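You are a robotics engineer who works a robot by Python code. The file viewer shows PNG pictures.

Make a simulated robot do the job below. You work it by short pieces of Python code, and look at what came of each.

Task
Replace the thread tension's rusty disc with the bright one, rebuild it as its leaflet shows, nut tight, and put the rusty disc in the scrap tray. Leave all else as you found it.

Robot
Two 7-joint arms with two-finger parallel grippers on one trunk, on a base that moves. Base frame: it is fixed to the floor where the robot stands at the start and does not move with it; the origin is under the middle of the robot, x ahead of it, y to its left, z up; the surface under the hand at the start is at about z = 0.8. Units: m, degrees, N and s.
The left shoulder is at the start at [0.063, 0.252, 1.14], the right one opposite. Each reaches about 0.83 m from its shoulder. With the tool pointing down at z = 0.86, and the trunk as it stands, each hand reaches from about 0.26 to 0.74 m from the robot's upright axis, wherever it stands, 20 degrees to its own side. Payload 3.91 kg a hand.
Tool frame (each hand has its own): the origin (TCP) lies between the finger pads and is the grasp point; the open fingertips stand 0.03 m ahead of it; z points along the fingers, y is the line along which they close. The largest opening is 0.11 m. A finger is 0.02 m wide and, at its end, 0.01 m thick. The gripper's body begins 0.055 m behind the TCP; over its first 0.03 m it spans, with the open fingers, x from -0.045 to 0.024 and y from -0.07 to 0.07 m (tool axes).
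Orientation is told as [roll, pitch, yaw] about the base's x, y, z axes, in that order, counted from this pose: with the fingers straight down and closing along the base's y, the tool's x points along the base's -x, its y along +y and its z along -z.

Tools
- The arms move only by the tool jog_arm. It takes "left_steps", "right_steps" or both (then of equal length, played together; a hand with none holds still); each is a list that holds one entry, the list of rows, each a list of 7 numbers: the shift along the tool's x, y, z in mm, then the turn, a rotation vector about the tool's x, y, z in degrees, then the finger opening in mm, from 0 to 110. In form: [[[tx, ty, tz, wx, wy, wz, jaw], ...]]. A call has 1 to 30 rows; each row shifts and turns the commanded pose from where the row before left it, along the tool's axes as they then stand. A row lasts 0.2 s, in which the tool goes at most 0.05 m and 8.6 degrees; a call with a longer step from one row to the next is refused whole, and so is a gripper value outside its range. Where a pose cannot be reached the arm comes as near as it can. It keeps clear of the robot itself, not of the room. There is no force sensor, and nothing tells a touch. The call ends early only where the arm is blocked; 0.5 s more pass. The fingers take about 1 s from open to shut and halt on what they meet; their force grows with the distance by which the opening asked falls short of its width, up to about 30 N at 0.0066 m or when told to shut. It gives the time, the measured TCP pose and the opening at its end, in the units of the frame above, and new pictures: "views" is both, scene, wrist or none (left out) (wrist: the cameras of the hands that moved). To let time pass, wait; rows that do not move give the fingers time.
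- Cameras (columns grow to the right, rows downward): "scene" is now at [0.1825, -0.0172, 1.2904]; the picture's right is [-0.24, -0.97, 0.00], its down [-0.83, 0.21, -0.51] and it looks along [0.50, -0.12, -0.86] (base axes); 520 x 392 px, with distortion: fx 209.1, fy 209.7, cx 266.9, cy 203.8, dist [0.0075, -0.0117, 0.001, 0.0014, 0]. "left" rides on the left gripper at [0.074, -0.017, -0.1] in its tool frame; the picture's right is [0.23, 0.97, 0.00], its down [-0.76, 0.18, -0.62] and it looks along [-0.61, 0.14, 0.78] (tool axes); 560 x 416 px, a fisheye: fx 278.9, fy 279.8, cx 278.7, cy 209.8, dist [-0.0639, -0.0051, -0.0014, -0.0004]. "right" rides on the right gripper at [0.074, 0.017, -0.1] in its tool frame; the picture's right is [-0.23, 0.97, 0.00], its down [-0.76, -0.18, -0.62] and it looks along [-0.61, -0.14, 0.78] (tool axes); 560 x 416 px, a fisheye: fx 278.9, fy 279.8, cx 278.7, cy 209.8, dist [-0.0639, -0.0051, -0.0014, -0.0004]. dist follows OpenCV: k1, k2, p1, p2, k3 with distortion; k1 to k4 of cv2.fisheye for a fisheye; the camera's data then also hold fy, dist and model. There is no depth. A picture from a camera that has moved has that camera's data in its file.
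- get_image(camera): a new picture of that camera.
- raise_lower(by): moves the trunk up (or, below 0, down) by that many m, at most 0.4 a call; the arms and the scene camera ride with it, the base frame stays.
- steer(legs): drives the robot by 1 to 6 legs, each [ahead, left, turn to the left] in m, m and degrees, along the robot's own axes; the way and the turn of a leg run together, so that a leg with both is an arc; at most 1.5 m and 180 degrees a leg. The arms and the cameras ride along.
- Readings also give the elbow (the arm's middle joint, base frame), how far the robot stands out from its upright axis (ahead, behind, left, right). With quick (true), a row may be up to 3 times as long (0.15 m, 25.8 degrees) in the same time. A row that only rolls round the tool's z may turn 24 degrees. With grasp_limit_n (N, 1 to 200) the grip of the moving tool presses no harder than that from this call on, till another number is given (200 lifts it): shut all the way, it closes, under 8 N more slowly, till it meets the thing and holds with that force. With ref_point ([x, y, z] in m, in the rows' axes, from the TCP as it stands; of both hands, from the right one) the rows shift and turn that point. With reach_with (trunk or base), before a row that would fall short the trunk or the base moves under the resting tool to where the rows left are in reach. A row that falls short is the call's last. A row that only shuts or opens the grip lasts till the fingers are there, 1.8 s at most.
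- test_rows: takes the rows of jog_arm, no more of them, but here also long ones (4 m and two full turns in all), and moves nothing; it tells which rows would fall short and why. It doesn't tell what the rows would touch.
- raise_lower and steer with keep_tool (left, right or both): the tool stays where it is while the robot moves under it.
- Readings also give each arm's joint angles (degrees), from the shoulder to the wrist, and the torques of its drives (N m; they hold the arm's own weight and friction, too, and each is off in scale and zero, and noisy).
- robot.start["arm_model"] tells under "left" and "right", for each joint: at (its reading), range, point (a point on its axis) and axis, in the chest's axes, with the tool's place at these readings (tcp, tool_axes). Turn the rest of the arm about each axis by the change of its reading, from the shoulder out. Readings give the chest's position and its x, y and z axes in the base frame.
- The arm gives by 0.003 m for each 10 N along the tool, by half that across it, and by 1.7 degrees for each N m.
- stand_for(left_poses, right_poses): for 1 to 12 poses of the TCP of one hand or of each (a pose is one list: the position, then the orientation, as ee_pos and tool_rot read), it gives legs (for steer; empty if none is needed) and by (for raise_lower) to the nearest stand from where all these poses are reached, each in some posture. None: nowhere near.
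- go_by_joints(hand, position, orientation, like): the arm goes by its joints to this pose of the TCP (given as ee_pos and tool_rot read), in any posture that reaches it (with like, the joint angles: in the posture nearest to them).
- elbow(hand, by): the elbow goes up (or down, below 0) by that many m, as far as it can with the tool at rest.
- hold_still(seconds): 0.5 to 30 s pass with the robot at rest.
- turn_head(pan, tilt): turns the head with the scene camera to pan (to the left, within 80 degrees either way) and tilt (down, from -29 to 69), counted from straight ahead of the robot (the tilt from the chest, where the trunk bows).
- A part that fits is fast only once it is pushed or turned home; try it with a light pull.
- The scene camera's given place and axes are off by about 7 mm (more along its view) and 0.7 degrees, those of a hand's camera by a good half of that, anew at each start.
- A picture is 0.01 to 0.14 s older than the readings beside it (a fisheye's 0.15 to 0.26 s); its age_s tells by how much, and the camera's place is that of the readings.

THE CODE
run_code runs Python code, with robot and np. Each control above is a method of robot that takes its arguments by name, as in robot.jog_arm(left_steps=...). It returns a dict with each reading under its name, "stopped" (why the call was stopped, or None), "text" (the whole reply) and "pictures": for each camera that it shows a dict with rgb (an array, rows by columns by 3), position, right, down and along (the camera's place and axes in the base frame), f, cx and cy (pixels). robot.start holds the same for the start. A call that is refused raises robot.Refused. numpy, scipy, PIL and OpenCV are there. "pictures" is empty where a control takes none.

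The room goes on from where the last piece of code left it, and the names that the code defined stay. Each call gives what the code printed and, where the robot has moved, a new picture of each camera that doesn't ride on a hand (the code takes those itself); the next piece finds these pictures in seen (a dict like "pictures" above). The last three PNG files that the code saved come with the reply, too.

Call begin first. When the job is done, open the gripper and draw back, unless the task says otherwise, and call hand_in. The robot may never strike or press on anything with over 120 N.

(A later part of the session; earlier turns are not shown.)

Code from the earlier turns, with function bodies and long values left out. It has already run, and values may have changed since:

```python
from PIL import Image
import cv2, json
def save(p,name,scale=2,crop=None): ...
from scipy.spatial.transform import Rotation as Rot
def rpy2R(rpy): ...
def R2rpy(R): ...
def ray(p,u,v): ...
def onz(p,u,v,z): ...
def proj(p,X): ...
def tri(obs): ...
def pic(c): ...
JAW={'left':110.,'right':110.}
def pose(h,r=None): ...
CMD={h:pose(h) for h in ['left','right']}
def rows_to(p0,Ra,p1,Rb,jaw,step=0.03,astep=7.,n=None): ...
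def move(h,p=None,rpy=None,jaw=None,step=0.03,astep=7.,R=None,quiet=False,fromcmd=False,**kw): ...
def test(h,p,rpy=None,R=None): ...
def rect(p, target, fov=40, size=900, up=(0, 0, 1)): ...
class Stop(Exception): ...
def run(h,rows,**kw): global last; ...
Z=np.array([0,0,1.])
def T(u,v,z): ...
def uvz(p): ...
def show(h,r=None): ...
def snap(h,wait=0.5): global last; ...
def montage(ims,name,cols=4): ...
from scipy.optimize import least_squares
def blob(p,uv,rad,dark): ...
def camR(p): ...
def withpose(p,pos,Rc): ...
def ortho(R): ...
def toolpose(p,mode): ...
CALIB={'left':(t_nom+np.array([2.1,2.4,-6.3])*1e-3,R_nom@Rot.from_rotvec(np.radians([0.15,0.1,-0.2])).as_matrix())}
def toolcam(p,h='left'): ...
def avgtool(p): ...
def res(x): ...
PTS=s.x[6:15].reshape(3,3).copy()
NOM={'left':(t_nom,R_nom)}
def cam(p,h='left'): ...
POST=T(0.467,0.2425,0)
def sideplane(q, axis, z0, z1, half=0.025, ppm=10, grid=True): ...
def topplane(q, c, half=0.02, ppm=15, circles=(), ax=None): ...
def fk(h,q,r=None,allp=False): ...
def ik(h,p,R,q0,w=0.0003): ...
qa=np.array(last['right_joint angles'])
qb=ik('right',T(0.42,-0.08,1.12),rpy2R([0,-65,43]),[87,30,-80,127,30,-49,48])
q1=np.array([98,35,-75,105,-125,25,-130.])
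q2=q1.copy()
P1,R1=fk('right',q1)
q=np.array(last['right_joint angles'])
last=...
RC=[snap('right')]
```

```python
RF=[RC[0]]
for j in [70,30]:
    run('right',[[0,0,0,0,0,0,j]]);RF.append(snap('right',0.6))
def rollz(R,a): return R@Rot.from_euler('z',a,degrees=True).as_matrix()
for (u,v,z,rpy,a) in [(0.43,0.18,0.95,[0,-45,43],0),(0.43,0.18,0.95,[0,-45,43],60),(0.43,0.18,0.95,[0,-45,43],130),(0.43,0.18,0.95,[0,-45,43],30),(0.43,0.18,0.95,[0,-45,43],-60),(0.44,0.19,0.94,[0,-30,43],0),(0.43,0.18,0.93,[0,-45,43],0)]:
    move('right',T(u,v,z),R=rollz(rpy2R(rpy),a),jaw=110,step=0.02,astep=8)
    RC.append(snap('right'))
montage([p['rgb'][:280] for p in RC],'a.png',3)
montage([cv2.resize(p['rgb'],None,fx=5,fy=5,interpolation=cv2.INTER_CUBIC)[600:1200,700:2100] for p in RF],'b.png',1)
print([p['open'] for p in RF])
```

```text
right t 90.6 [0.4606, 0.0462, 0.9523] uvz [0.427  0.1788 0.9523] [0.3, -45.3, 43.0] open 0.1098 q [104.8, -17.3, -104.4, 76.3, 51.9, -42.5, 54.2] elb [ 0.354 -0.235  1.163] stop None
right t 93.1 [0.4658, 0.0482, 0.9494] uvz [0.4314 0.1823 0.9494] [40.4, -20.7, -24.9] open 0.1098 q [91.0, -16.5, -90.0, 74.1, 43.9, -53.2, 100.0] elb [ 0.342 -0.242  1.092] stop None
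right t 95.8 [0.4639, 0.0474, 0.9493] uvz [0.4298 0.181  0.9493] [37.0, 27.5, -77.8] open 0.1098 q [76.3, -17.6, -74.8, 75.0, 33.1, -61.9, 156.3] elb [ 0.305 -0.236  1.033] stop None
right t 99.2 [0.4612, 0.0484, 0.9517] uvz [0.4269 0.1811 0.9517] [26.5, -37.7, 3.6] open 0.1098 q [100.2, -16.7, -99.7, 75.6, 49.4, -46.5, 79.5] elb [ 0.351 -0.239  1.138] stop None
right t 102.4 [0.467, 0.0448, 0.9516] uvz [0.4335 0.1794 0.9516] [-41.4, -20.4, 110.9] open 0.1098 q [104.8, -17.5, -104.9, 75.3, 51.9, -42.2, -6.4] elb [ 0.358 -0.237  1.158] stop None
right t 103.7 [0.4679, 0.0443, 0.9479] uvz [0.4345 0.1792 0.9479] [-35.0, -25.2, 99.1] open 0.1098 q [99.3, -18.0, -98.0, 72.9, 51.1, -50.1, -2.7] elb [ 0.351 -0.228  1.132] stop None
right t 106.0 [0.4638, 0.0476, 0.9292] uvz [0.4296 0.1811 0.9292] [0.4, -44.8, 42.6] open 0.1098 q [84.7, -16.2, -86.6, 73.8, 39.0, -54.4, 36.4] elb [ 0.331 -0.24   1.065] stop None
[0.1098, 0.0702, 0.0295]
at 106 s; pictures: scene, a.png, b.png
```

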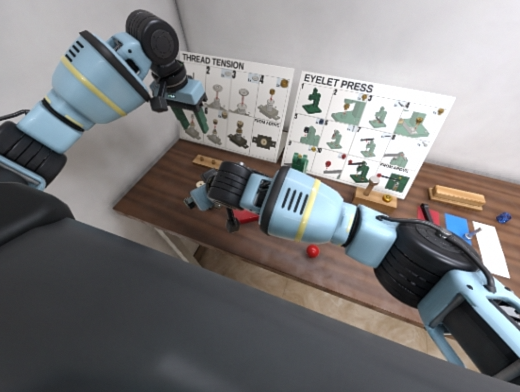

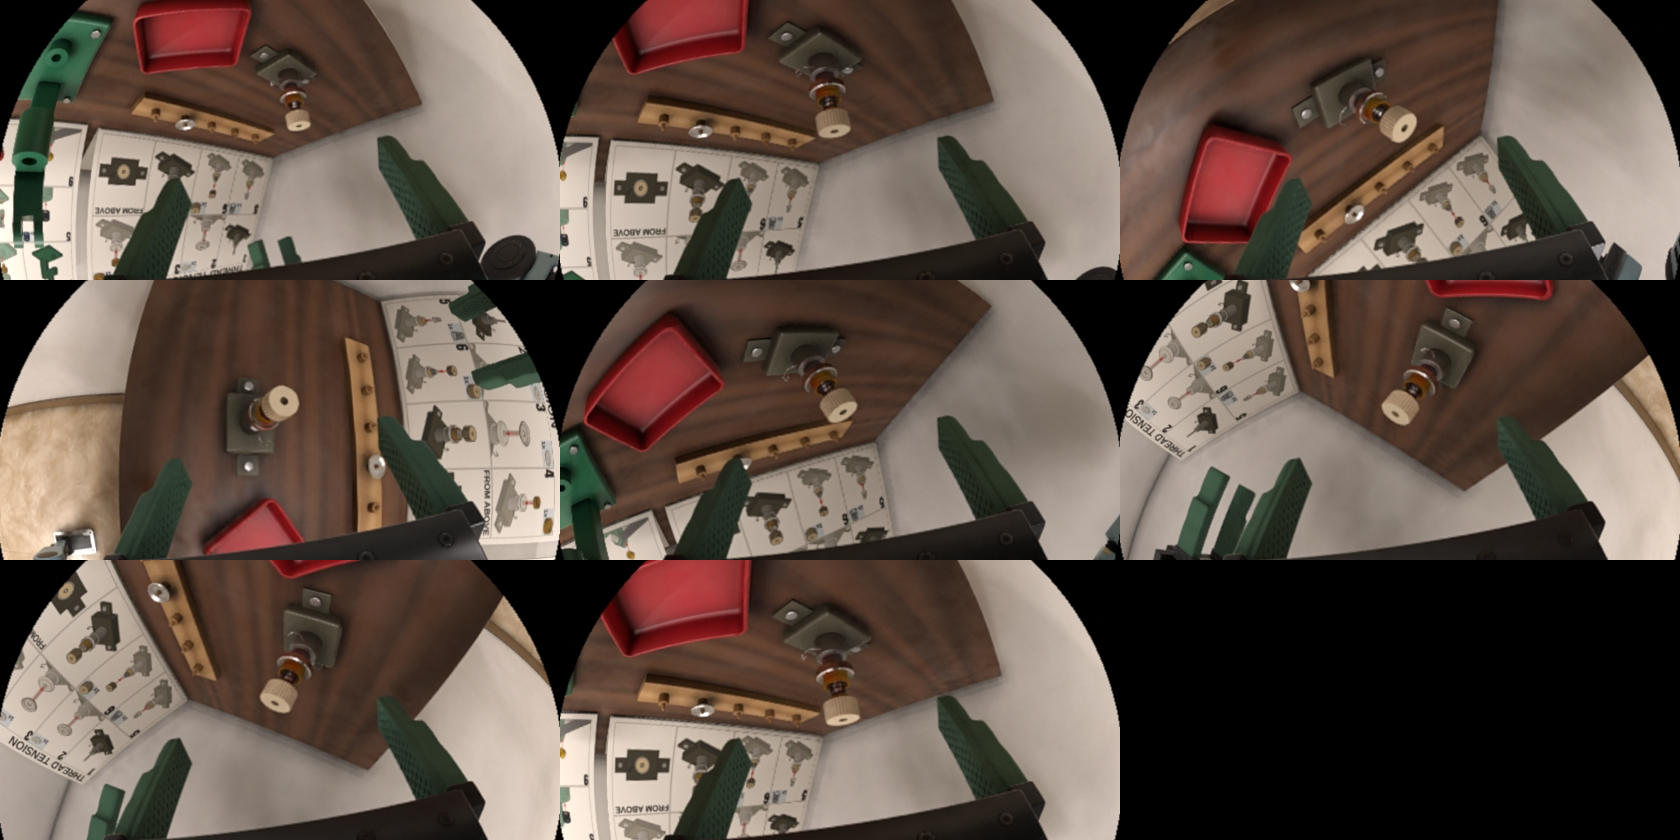

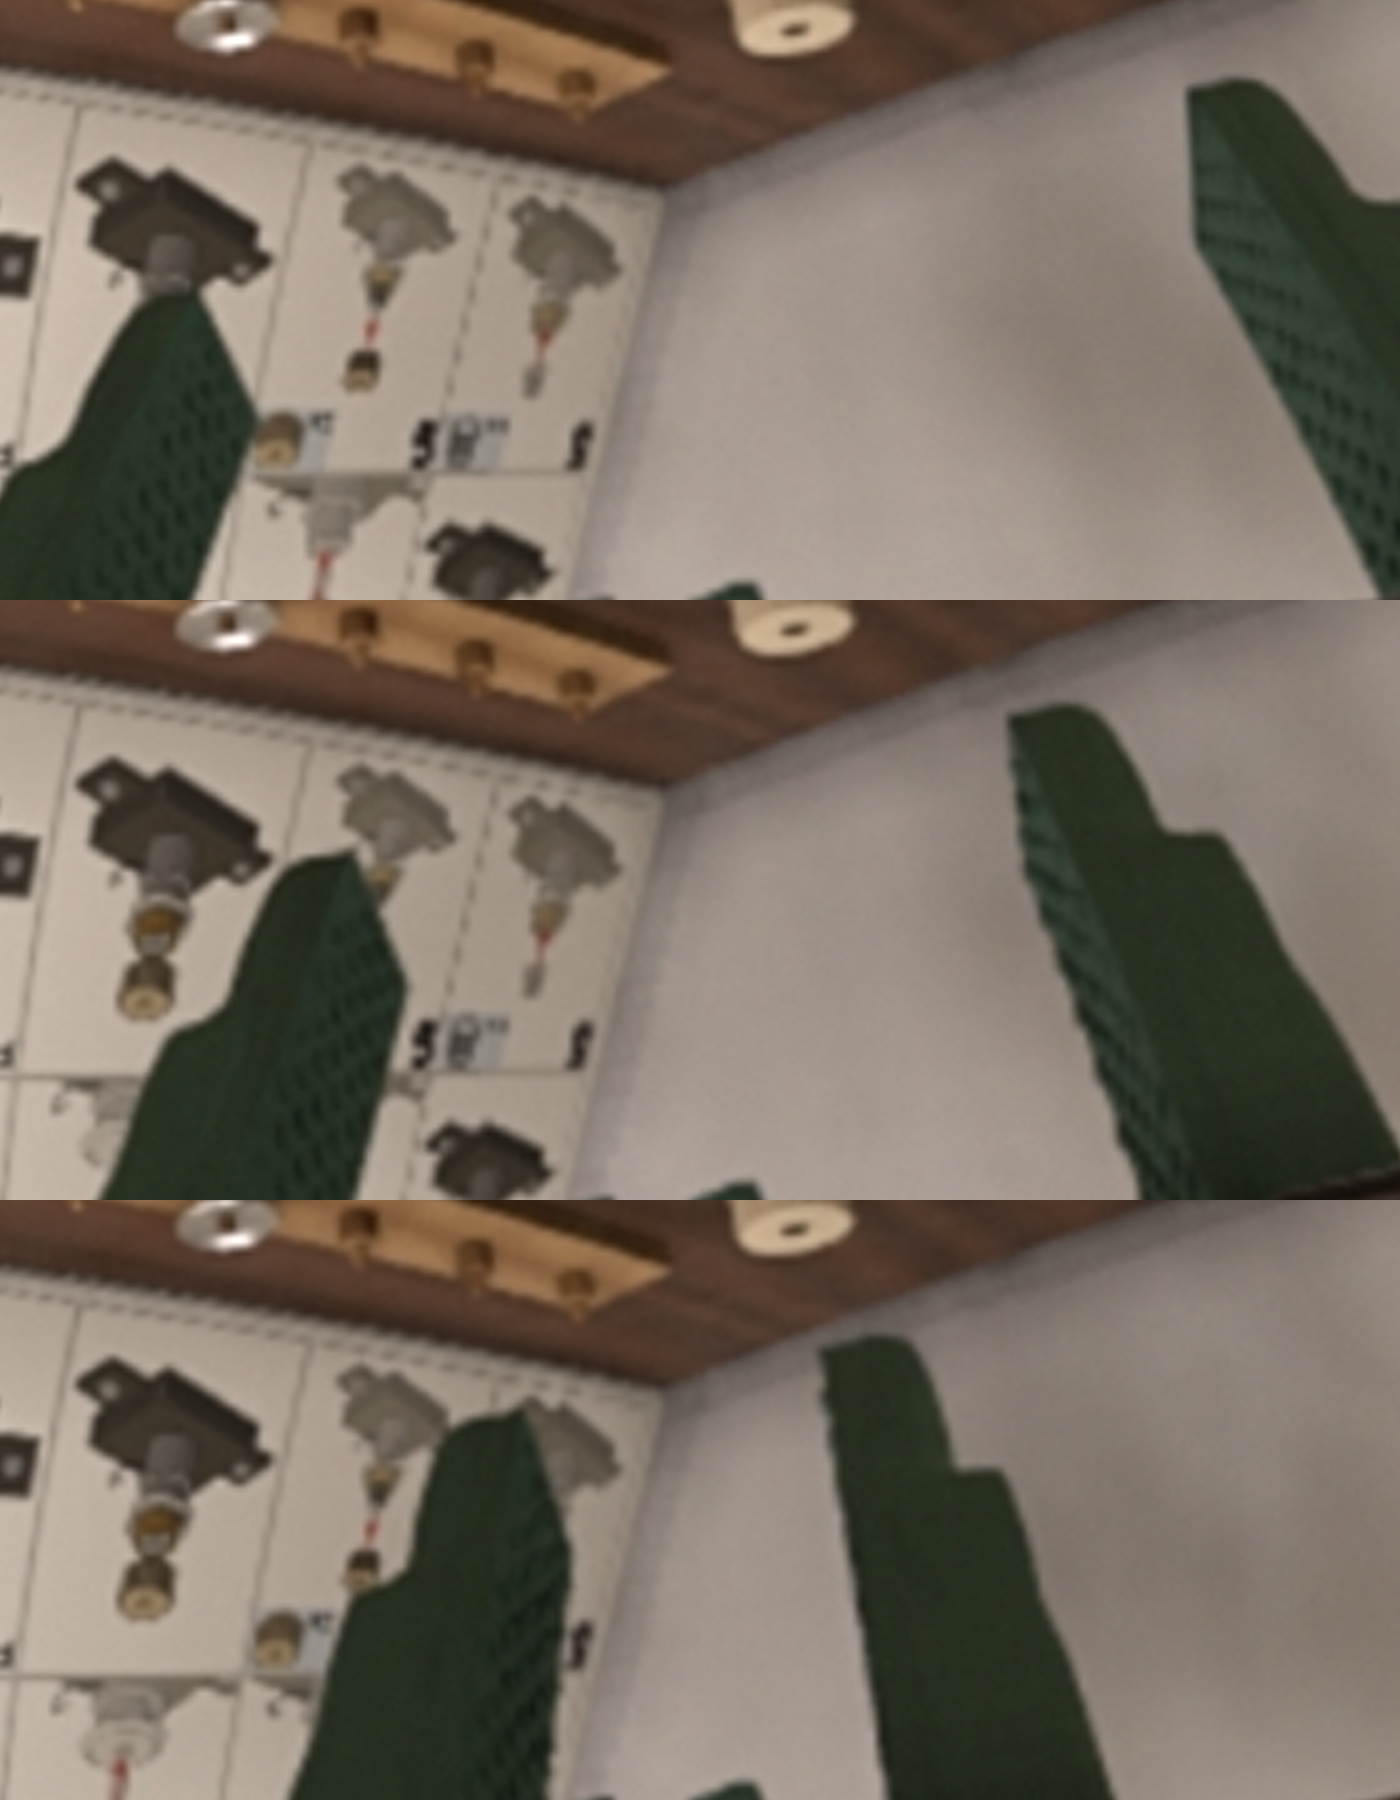

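```python
gR={0:[(299,126),(263,55),None],1:[(274,132),(227,36),None],2:[(284,128),(186,114),(260,72)],3:[(284,121),(248,187),(248,106)],4:[(283,131),(198,73),None],5:[(275,135),(335,43),None],6:[(274,145),(315,42),None],7:[(283,157),(234,55),None]}
OBSR=[];ims=[]
for i,g in gR.items():
    im=cv2.resize(RC[i]['rgb'],None,fx=4,fy=4,interpolation=cv2.INTER_CUBIC)
    for j,uv in enumerate(g):
        if uv is None: continue
        c=blob(RC[i],uv,(3.5 if i in(0,1,7) else 5) if j==0 else 8,j==0);OBSR.append((i,j,c))
        cv2.drawMarker(im,tuple(np.round(c*4+1.5).astype(int)),(255,0,0),cv2.MARKER_CROSS,7)
    ims.append(im[80:820,680:1420])
montage(ims,'a.png',4)
NOM['right']=(np.mean([p['tR'].T@(p['position']-p['tp']) for p in RC+RF],0),Rot.from_matrix([p['tR'].T@camR(p) for p in RC+RF]).mean().as_matrix())
CALIB['right']=NOM['right']
FOR=[(0,-1,1,198,289),(0,-1,-1,258,418),(0,1,1,1186,89),(0,1,-1,1195,245),(1,-1,1,356,249),(1,-1,-1,409,385),(1,1,1,1006,117),(2,-1,1,527,208),(2,-1,-1,573,350),(2,1,1,818,149)]
OPR=[110,70,30]
RCt=[(cam(p,'right')['tp'],cam(p,'right')['tR']) for p in RC]
def res(x,free):
    out=[];t=NOM['right'][0]+x[:3];Rm=NOM['right'][1]@Rot.from_rotvec(x[3:6]).as_matrix()
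    for i,j,c in OBSR:
        tp,tR=RCt[i]
        out+=list(proj(withpose(RC[i],tp+tR@t,tR@Rm),PTS[j]+x[6:9]*free)[0]-c)
    for i,s,sx,u,v in FOR:
        out+=list(proj(withpose(RF[i],t,Rm),[sx*0.00972,s*(OPR[i]/2000+0.0012),0.03])[0]-np.array([u+698,v+598])/5)
    return np.array(out)
for free in (0,1):
    s=least_squares(res,np.zeros(9),x_scale=0.001,args=(free,))
    print('rms',np.sqrt((s.fun**2).mean()),s.x[:3]*1000,np.degrees(s.x[3:6]),uvz(s.x[6:9])*1000);print(s.fun.round(1))
CALIB['right']=(NOM['right'][0]+s.x[:3],NOM['right'][1]@Rot.from_rotvec(s.x[3:6]).as_matrix());ROFF=s.x[6:9].copy()
```

```text
rms 0.7764084591789756 [ 3.04078886  0.34107556 -0.73127225] [-0.23479973  0.3934361  -0.23923904] [0. 0. 0.]
[-0.2 -0.  -0.6 -0.7  0.6  0.2  0.4 -0.6 -0.7  1.1 -0.3  0.9 -0.7  1.1  0.1  1.   0.8  0.2  0.8  0.3 -2.3  0.5 -2.   0.4  1.5 -1.1  1.8 -0.7  0.9 -0.3  1.
  0.1 -0.3 -0.3 -0.4 -1.1  0.5 -0.7  0.9 -0.5 -0.5  0.2 -1.  -0.5 -0.3 -0.3  0.3 -0.   0.  -0.  -0.6  0.1 -0.2  0.6  0.6 -0. ]
rms 0.5520148782627238 [ 2.67788613 -0.38189111 -0.19278974] [-0.15704296  0.60505615 -0.10650216] [ 0.3694064   1.47167375 -0.25085248]
[-0.4  0.3 -0.7 -0.2  1.   0.5  0.8 -0.1  0.1  0.4  0.3  0.4 -0.3  0.8 -0.  -0.7  0.5 -0.9  0.3 -0.8 -1.5  0.3 -1.4  0.4  0.7 -0.6  0.7 -0.1  0.4  0.3  0.2
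  0.9  0.2 -0.1  0.1 -0.6  0.  -0.4  0.4 -0.1 -0.2  0.  -0.7 -0.6 -0.7 -0.1  0.   0.3  0.3 -0.2 -0.7  0.2 -0.3  0.8  0.8 -0.1]
at 106 s; pictures: none, as the robot has not moved
```

```python
def sync(h): CMD[h]=pose(h)
def run(h,rows,**kw):
    global last
    for i in range(0,len(rows),30):
        last=robot.jog_arm(**{h+'_steps':[rows[i:i+30]]},**kw)
        if last['stopped'] or 'short' in last['text']:
            print(last['text']); sync(h); JAW[h]=rows[-1][6]
            raise Stop(last['stopped'])
    JAW[h]=rows[-1][6]
    return last
def move(h,p=None,rpy=None,jaw=None,step=0.02,astep=7.,R=None,quiet=False,n=None,**kw):
    p0,Ra=CMD[h]
    p1=p0 if p is None else np.array(p,float)
    Rb=R if R is not None else (Ra if rpy is None else rpy2R(rpy))
    jaw=JAW[h] if jaw is None else jaw
    r=run(h,rows_to(p0,Ra,p1,Rb,jaw,step,astep,n),**kw)
    CMD[h]=(p1,Rb)
    if not quiet:
        pm,Rm=pose(h)
        print(h,'t',r['time'],'uvz',(uvz(pm)*1000).round(1),'err',(uvz(pm-p1)*1000).round(1),r[h+'_tool_rot'],'open',r[h+'_opening'],'q',np.round(r[h+'_joint angles']).astype(int),'elb',uvz(r[h+'_elbow']).round(3))
    return r
def rel(h,du=0,dv=0,dz=0,**kw): return move(h,CMD[h][0]+T(du,dv,dz)/1000,**kw)
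def grip(h,j,wait=0.4,**kw):
    global last
    run(h,[[0,0,0,0,0,0,float(j)]],**kw)
    if wait: last=robot.hold_still(seconds=max(wait,0.5))
    print(h,'opening',last[h+'_opening'],'uvz',(uvz(pose(h)[0])*1000).round(1),'tq',last[h+'_joint torques'])
sync('left');sync('right')
move('right',T(0.41,0.14,0.93),[0,-55,43])
move('right',T(0.41,0.14,0.885),[0,-60,43])
RS0=snap('right');save(RS0,'right.png',2)
DOWN=[0,0,-17]
PEGV=[]
move('left',T(0.61,0.30,0.95),DOWN,jaw=60)
for (u,v,z) in [(0.62,0.33,0.88),(0.62,0.27,0.88),(0.615,0.21,0.88),(0.615,0.16,0.88)]:
    move('left',T(u,v,z),DOWN);PEGV.append(snap('left'))
montage([cv2.resize(p['rgb'][40:260,40:520],None,fx=2,fy=2,interpolation=cv2.INTER_CUBIC) for p in PEGV],'a.png',2)
```

```text
right t 107.6 uvz [411.2 139.8 928.9] err [ 1.2 -0.2 -1.1] [0.6, -55.1, 42.5] open 0.1098 q [ 79  -5 -88  91  23 -51  46] elb [ 0.331 -0.305  1.028]
right t 108.5 uvz [407.3 140.3 884.5] err [-2.7  0.3 -0.5] [0.3, -60.2, 42.7] open 0.1098 q [ 71  -4 -89  87  11 -42  48] elb [ 0.305 -0.311  0.99 ]
left t 110.5 uvz [610.4 298.7 950. ] err [ 0.4 -1.3  0. ] [0.0, 0.4, -17.2] open 0.0599 q [ 88  39 -54  57  64 -98  11] elb [0.305 0.332 1.107]
left t 111.9 uvz [619.2 326.8 878.5] err [-0.8 -3.2 -1.5] [0.2, 0.3, -17.3] open 0.0599 q [ 85  35 -55  43  62 -89   2] elb [0.314 0.31  1.092]
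left t 113.4 uvz [620.  269.9 879.9] err [-0.  -0.1 -0.1] [0.0, 0.3, -17.2] open 0.0599 q [ 84  34 -57  52  62 -90  11] elb [0.315 0.302 1.083]
left t 115.1 uvz [614.6 209.2 878.4] err [-0.4 -0.8 -1.6] [-0.1, 0.3, -17.2] open 0.0599 q [ 83  31 -57  59  61 -92  20] elb [0.32  0.291 1.072]
left t 116.6 uvz [615.4 159.1 877. ] err [ 0.4 -0.9 -3. ] [-0.1, 0.3, -17.2] open 0.0599 q [ 83  27 -58  60  59 -93  25] elb [0.329 0.264 1.066]
at 117 s; pictures: scene, right.png, a.png
```

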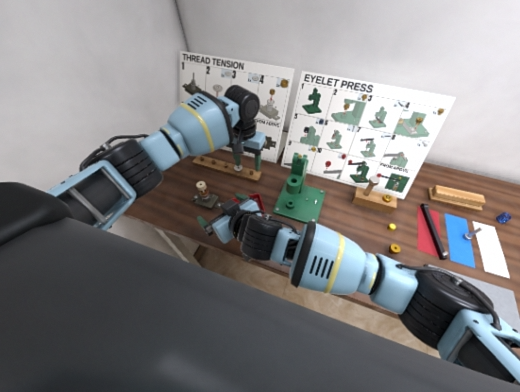

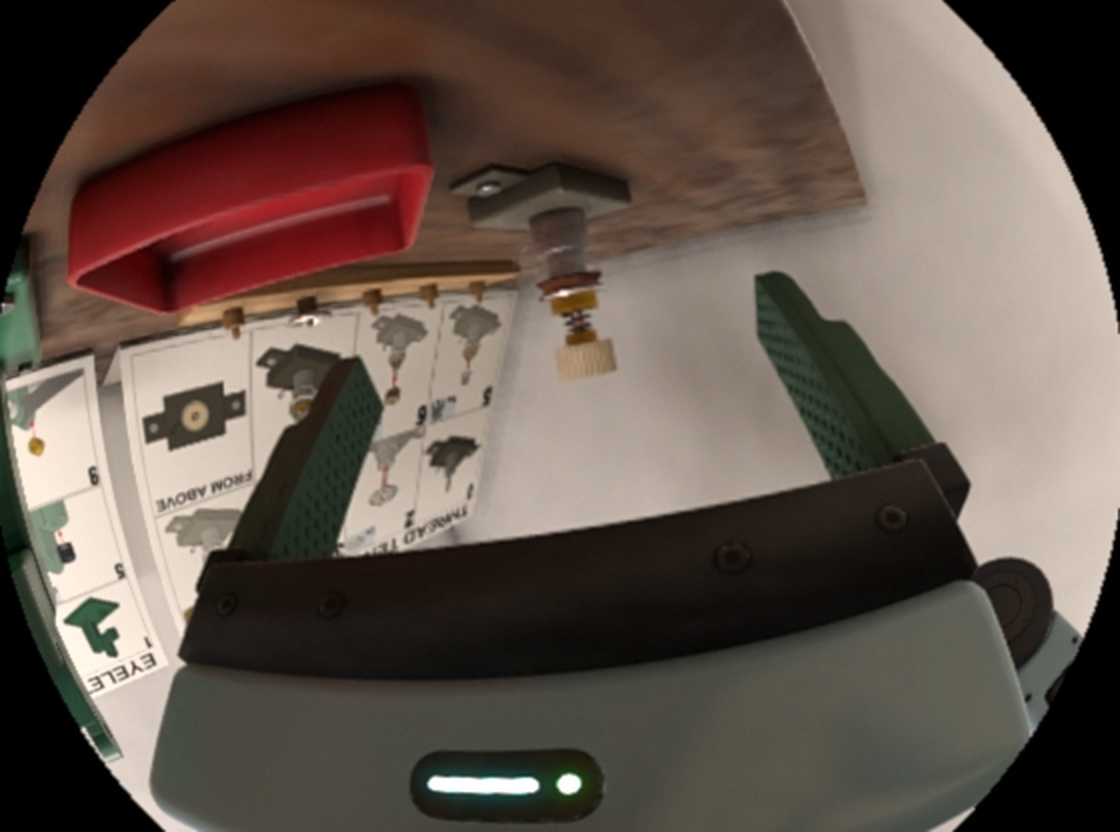

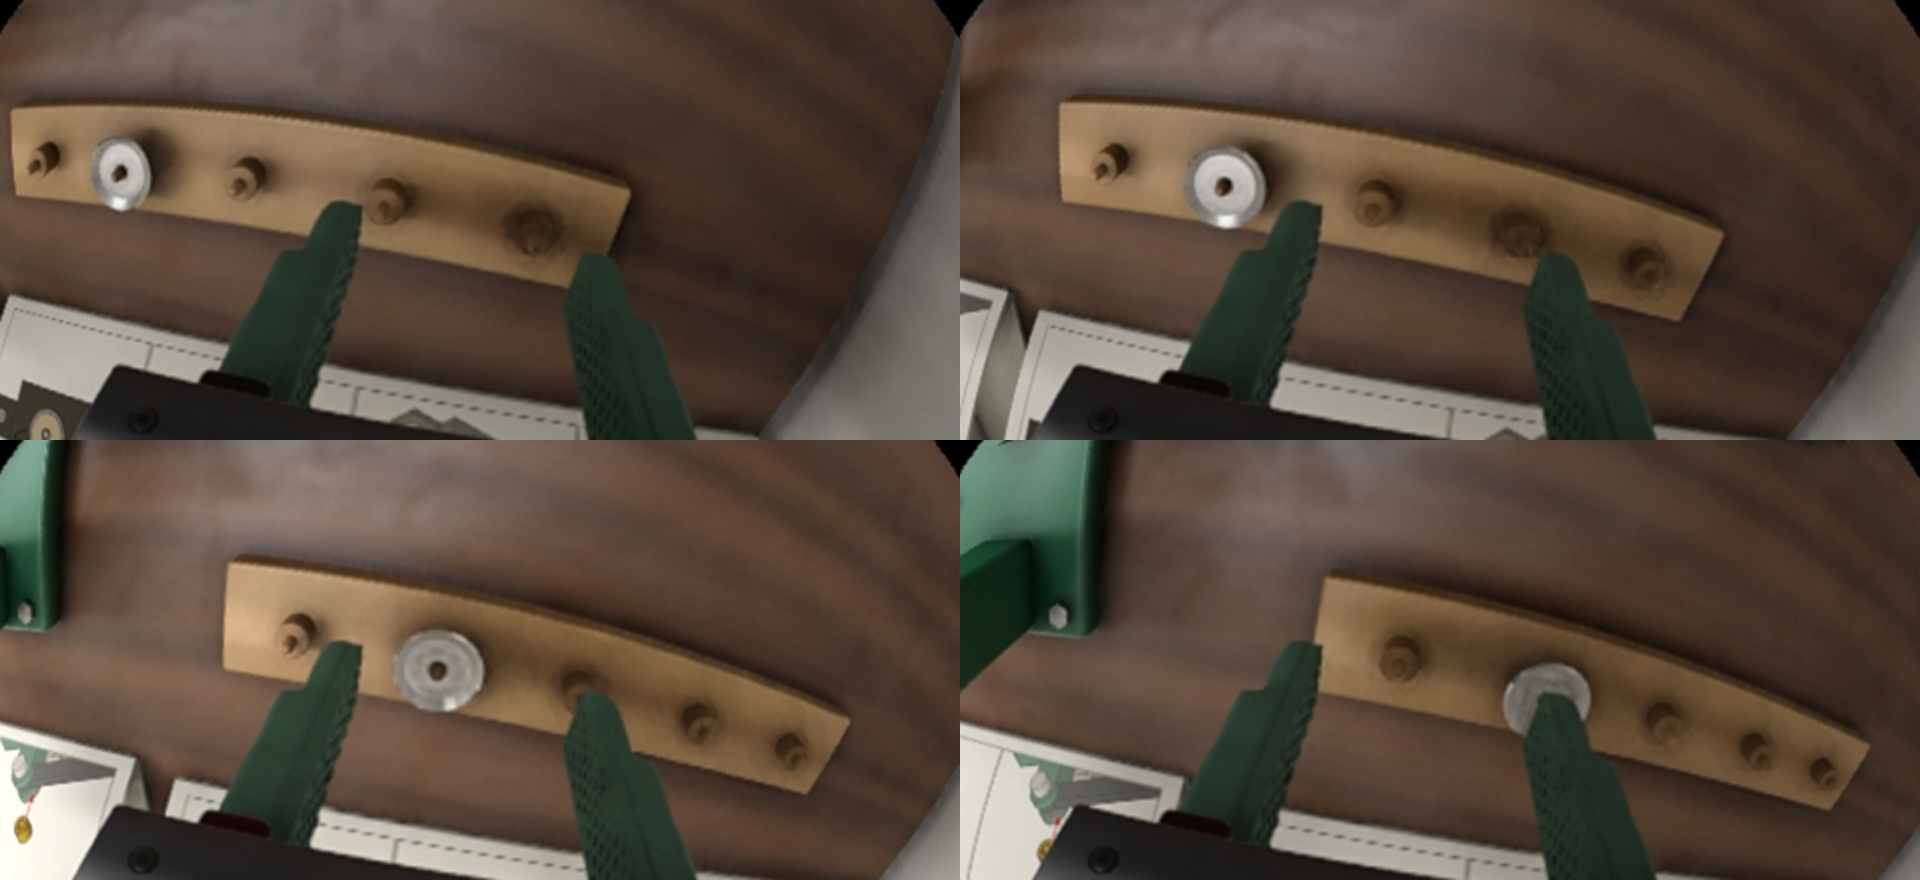

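```python
for p in PEGV: print((uvz(p['tp'])*1000).round(1),(uvz(cam(p)['tp'])*1000).round(1))
for d in [(0,0,0),(0,0,1),(0,0,1),(0,0,1),(0,1,0),(0,1,0),(1,0,0),(1,0,0),(-1,0,0),(0,-1,0),(0,0,-1)]:
    rel('left',*d,quiet=True);p=snap('left');print(d,(uvz(CMD['left'][0])*1000).round(1),(uvz(cam(p)['tp']-CMD['left'][0])*1000).round(1));PEGV.append(p)
move('left',T(0.63,0.17,0.89),[0,-20,-17],jaw=110)
move('left',T(0.64,0.19,0.875),[0,-35,-17]);PO=[snap('left')]
move('left',T(0.65,0.31,0.875),[0,-35,-17]);PO.append(snap('left'))
montage([cv2.resize(p['rgb'][0:200,100:560],None,fx=3.5,fy=3.5,interpolation=cv2.INTER_CUBIC) for p in PO],'a.png',1)
```

```text
[619.6 327.3 878.5] [619.8 327.6 878.4]
[619.9 269.3 879.4] [620.1 269.1 878.8]
[614.6 208.9 878.8] [614.2 209.2 879.2]
[615.2 159.4 876.8] [615.7 159.4 876.9]
(0, 0, 0) [615. 160. 880.] [ 1.1 -0.5 -3. ]
(0, 0, 1) [615. 160. 881.] [ 1.  -0.4 -2.8]
(0, 0, 1) [615. 160. 882.] [ 1.1 -0.8 -2.2]
(0, 0, 1) [615. 160. 883.] [ 0.9 -0.5 -1.7]
(0, 1, 0) [615. 161. 883.] [ 0.7 -0.  -1.2]
(0, 1, 0) [615. 162. 883.] [-0.1  1.2 -2.2]
(1, 0, 0) [616. 162. 883.] [ 0.9 -0.7 -2. ]
(1, 0, 0) [617. 162. 883.] [ 0.5 -0.5 -1. ]
(-1, 0, 0) [616. 162. 883.] [ 0.8 -1.1 -1.8]
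(0, -1, 0) [616. 161. 883.] [ 0.9 -0.2 -1.7]
(0, 0, -1) [616. 161. 882.] [ 0.6  0.  -2.6]
left t 128.4 uvz [630.  171.2 887.6] err [-0.   1.2 -2.4] [0.1, -19.9, -17.0] open 0.1099 q [ 77  36 -57  78  50 -78  33] elb [0.291 0.313 1.055]
left t 129.5 uvz [638.6 188.7 872.5] err [-1.4 -1.3 -2.5] [0.4, -34.9, -17.2] open 0.1099 q [ 70  41 -56  84  39 -63  39] elb [0.261 0.336 1.032]
left t 131.8 uvz [649.8 310.2 874.1] err [-0.2  0.2 -0.9] [0.4, -34.9, -17.3] open 0.1099 q [ 70  48 -53  73  52 -54  21] elb [0.241 0.372 1.058]
at 132 s; pictures: scene, a.png
```

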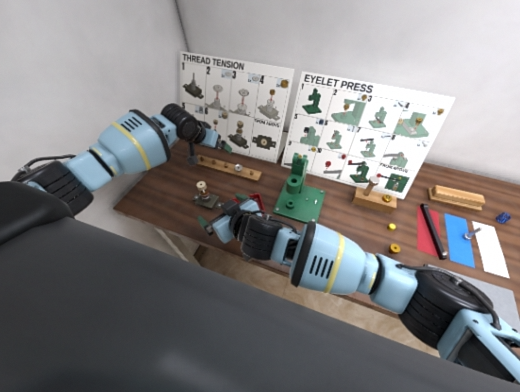

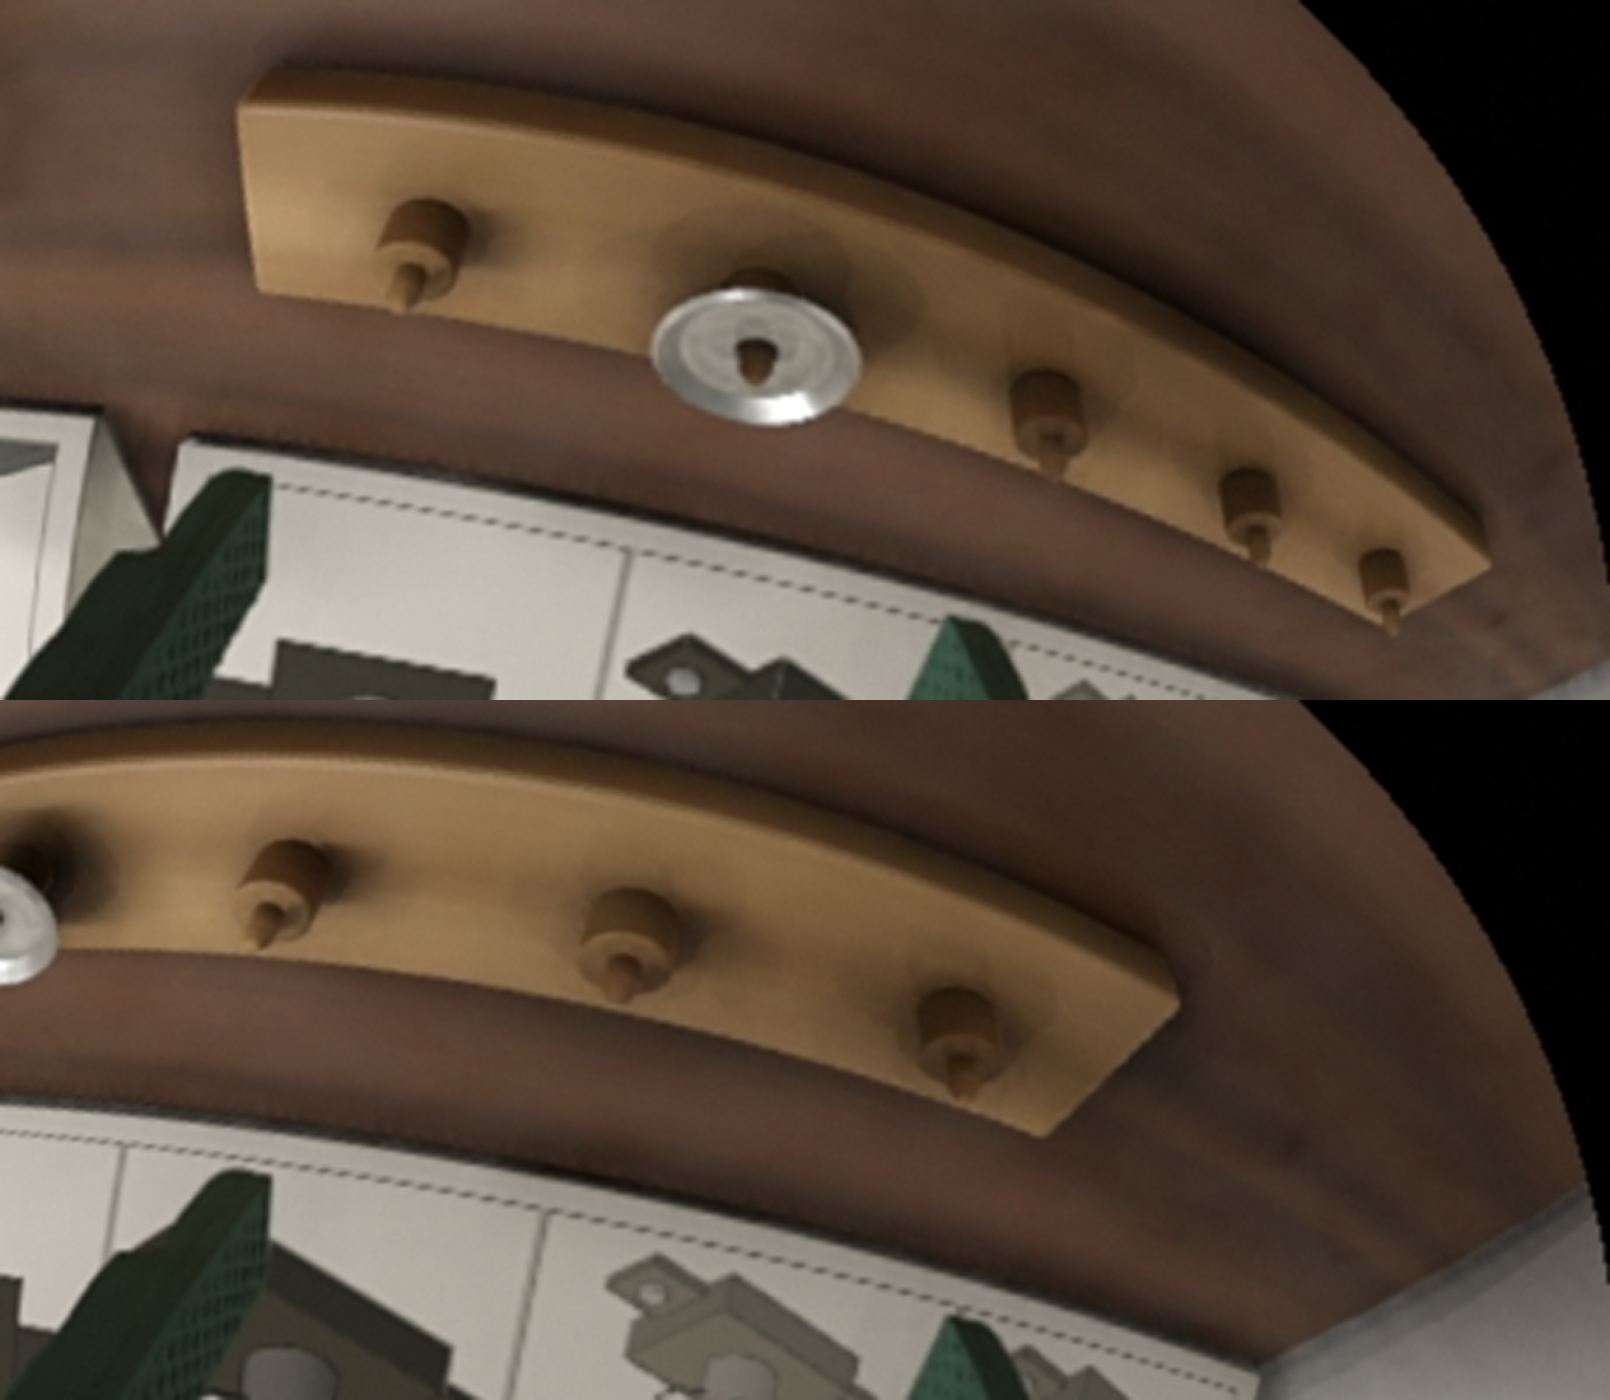

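```python
def po(i,x,y): return (cam(PO[i]),(x+0.5)/3.5-0.5+100,(y+0.5)/3.5-0.5)
def pv(i,x,y): return (cam(PEGV[i]),(x+0.5)/2-0.5+40,(y+0.5)/2-0.5+40)
SH={1:[po(0,414,268),pv(0,40,163),pv(1,146,166),pv(2,294,198),pv(3,441,222)],
2:[po(0,757,352),pv(0,120,173),pv(1,264,186),pv(2,437,230)],
3:[po(0,1051,436),po(1,272,210),pv(0,244,183),pv(1,415,207),pv(3,705,288)],
4:[po(0,1256,528),po(1,626,260),pv(0,385,206),pv(2,699,285),pv(3,797,315)],
5:[po(0,1387,598),po(1,959,355),pv(0,531,237),pv(1,686,272),pv(2,791,314),pv(3,864,335)]}
PEG={}
for k,o in SH.items():
    X,e=tri(o);PEG[k]=X;print(k,(uvz(X)*1000).round(1),np.array(e))
for o in [[po(0,1055,479),po(1,262,250)],[po(0,1263,570),po(1,623,304)],[po(0,1394,635),po(1,962,400)]]:
    X,e=tri(o);print('tip',(uvz(X)*1000).round(1),np.array(e))
# true motion from image tracking
g0=cv2.cvtColor(PEGV[3]['rgb'],cv2.COLOR_RGB2GRAY).astype(np.float32)
def track(g0,g1,uv,r=12):
    u,v=int(round(uv[0])),int(round(uv[1]));t=g0[v-r:v+r+1,u-r:u+r+1]
    W=np.array([[1,0,u-r],[0,1,v-r]],np.float32)
    m=cv2.matchTemplate(g1[max(v-r-15,0):v+r+16,max(u-r-15,0):u+r+16],t,cv2.TM_CCOEFF_NORMED);_,_,_,l=cv2.minMaxLoc(m)
    W[0,2]=max(u-r-15,0)+l[0];W[1,2]=max(v-r-15,0)+l[1]
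    _,W=cv2.findTransformECC(t,g1,W,cv2.MOTION_TRANSLATION,(3,50,1e-5),None,1)
    return np.array([uv[0]+W[0,2]-(u-r),uv[1]+W[1,2]-(v-r)])
q0=cam(PEGV[3]);F=[(89,128),(224,109),(219,141),(260,150),(492,192),(439,197),(132,215),(465,224)]
FX=[onz(q0,*f,z) for f,z in zip(F,[0.81,0.808,0.808,0.815,0.808,0.815,0.80,0.808])]
for p in PEGV[4:]:
    g1=cv2.cvtColor(p['rgb'],cv2.COLOR_RGB2GRAY).astype(np.float32)
    try:
        obs=np.array([track(g0,g1,f) for f in F])
        s=least_squares(lambda d:(proj(withpose(q0,q0['position']+d,camR(q0)),FX)-obs).ravel(),np.zeros(3),x_scale=1e-3,loss='soft_l1',f_scale=0.3)
        print((uvz(s.x)*1000).round(2),np.abs(s.fun).max().round(2))
    except Exception as ex: print('fail')
montage([sideplane(cam(PO[i]),PEG[k],0.80,0.84,ppm=12) for i,k in [(0,1),(0,2),(1,3),(1,4)]]+[topplane(cam(PEGV[i]),PEG[k],0.025,12,[0.006])[60:540] for i,k in [(2,1),(2,2),(0,3),(0,4)]],'a.png',4)
```

```text
1 [619.9 151.3 820.8] [0.32 0.66 0.31 0.38 0.5 ]
2 [620.5 200.8 824.3] [0.88 0.76 0.45 0.65]
3 [621.6 251.1 820.4] [0.92 0.54 0.23 0.65 1.37]
4 [621.8 300.2 820.2] [1.99 1.   0.65 2.12 1.22]
5 [622.2 349.4 820.1] [1.83 1.24 0.88 0.46 1.7  1.97]
tip [622.2 252.2 828.6] [0.04 0.04]
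tip [621.4 301.6 830.1] [0.27 0.27]
tip [621.1 349.6 830.6] [0.11 0.11]
[-0.12  0.14 -0.07] 0.18
[-0.1   0.17  0.93] 0.44
[-0.13  0.33  3.03] 1.62
[-0.24  0.16  4.43] 2.26
[-0.61  1.17  4.4 ] 1.98
[-1.05  2.06  4.48] 1.69
[0.26 1.58 4.44] 3.13
[1.31 1.91 4.47] 4.56
[0.22 1.56 4.43] 3.06
[0.29 1.52 4.51] 3.21
[0.32 1.45 3.11] 2.41
at 132 s; pictures: none, as the robot has not moved
```

```python
montage([sideplane(cam(PO[i]),PEG[k],0.80,0.84,half=0.02,ppm=12) for i,k in [(0,1),(0,2),(1,3),(1,4)]]+[topplane(cam(PEGV[i]),PEG[k],0.02,12,[0.006]) for i,k in [(2,1),(2,2),(0,3),(0,4)]],'a.png',4)
Image.fromarray(sideplane(cam(RS0,'right'),POST+ROFF,0.80,0.895,ppm=10)).save('b.png')
```

```text
at 132 s; pictures: a.png, b.png
```

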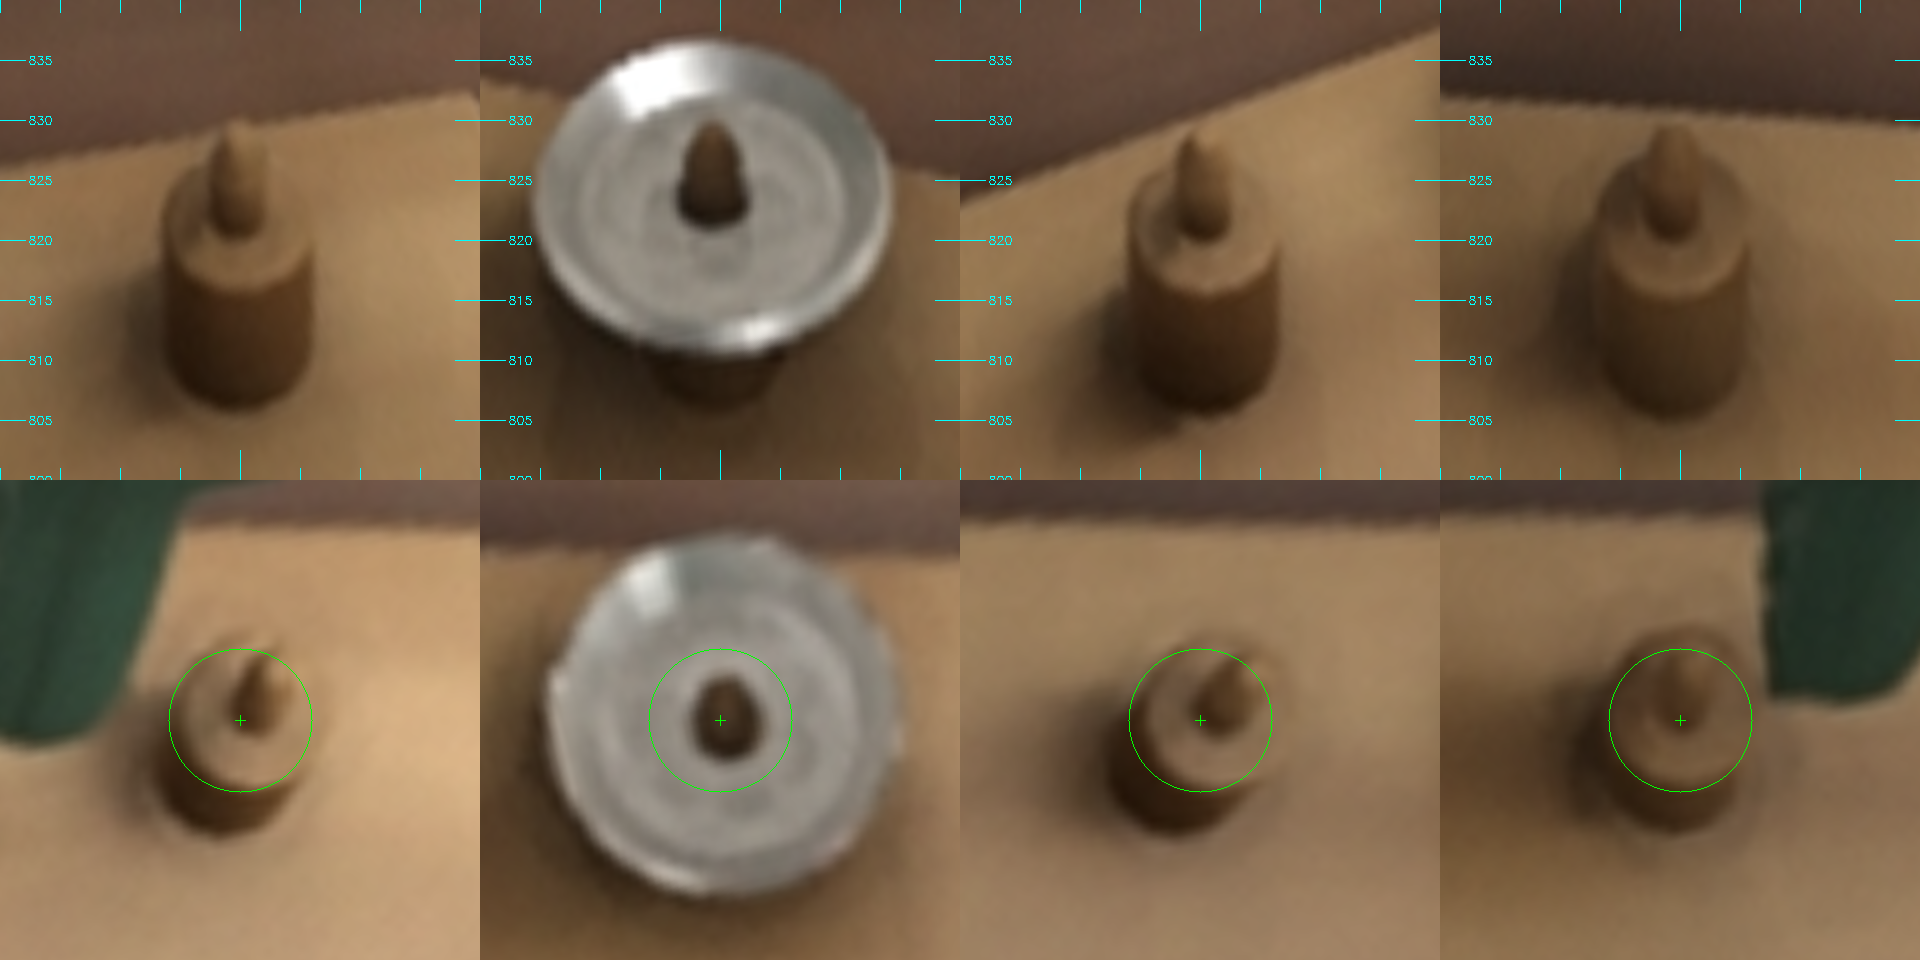

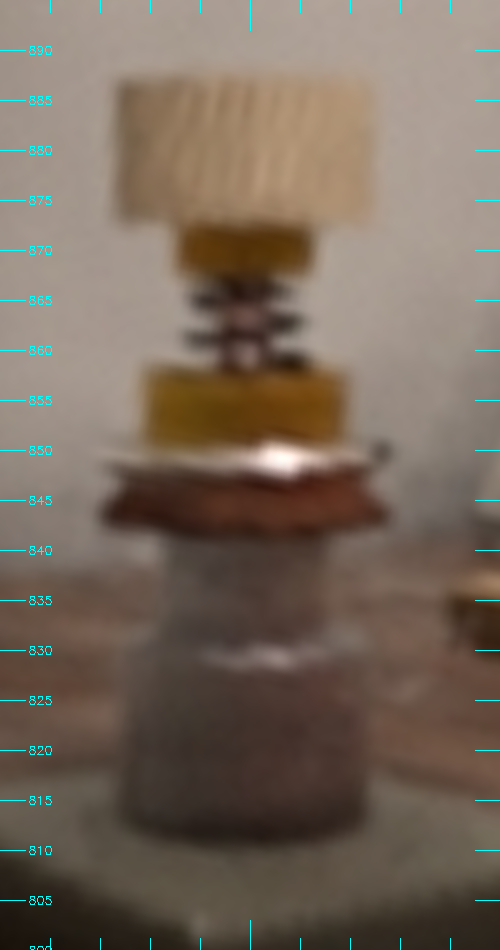

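```python
for k in PEG: PEG[k]=T(0.6202+0.0005*(k-1),0.1512+0.04965*(k-1),0.822)
move('left',T(0.60,0.28,0.96),[0,-10,-17],jaw=50)
move('left',POST+0.96*Z,DOWN)
def yawto(h,y0,y1,dz=0,rate=12.,jaw=None,**kw):
    # pure roll about the tool's z (tool vertical); dz in mm, up
    n=int(np.ceil(abs(y1-y0)/rate));p,R=CMD[h];jaw=JAW[h] if jaw is None else jaw
    if dz: n=max(n,int(np.ceil(abs(y1-y0)/8.)))
    r=run(h,[[0,0,-dz/n,0,0,-(y1-y0)/n,jaw]]*n,**kw)
    CMD[h]=(p-R[:,2]*dz/1000,rollz(R,-(y1-y0)))
    return r
yawto('left',-17,-200,rate=20);YAW=-200
move('left',POST+0.925*Z)
def intool(p,uv,zt,h='left'):
    return onz(toolcam(p,h),*uv,zt)
def nutfind(p,ztop):
    q=cam(p);c=blob(p,proj(q,POST+ztop*Z)[0],10,True)
    X=onz(q,*c,ztop);return X,q['tR'].T@(X-q['tp']),c
p=snap('left');X,Xt,c=nutfind(p,0.8855);print(uvz(X)*1000,Xt*1000,c)
move('left',POST+0.901*Z,step=0.008)
p=snap('left');X,Xt,c=nutfind(p,0.8855);print(uvz(X)*1000,Xt*1000,c)
def side(axis=None,z0=0.82,z1=0.91,half=0.035,ppm=10,q=None):
    q=q or cam(snap('right',0),'right')
    return sideplane(q,(POST if axis is None else axis)+ROFF,z0,z1,half,ppm)
Image.fromarray(side()).save('a.png');save(p,'left.png',2)
```

```text
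left t 133.9 uvz [600.2 280.2 957.6] err [ 0.2  0.2 -2.4] [0.0, -10.1, -16.9] open 0.0503 q [ 83  47 -54  76  65 -91  21] elb [0.276 0.365 1.1  ]
left t 135.9 uvz [466.1 243.2 959.2] err [-0.9  0.7 -0.8] [-0.1, 0.0, -17.0] open 0.0503 q [  75   59  -53  106   75 -100   39] elb [0.212 0.414 1.102]
left t 139.1 uvz [465.5 240.9 923.6] err [-1.5 -1.6 -1.4] [-0.2, -0.1, 160.1] open 0.0503 q [  79   60  -64  104   75  -92 -143] elb [0.213 0.415 1.111]
[466.31612407 242.63658878 885.5       ] [ 0.67382239 -1.16901671 38.75263583] [272.01516407 159.51065278]
left t 140.6 uvz [466.4 241.7 900. ] err [-0.6 -0.8 -1. ] [-0.2, 0.0, 160.2] open 0.0503 q [  76   60  -65  103   73  -90 -143] elb [0.21  0.414 1.101]
[467.04729494 242.91603538 885.5       ] [ 0.39872449 -1.67081736 14.27797792] [269.88331386 182.80324277]
at 141 s; pictures: scene, a.png, left.png
```

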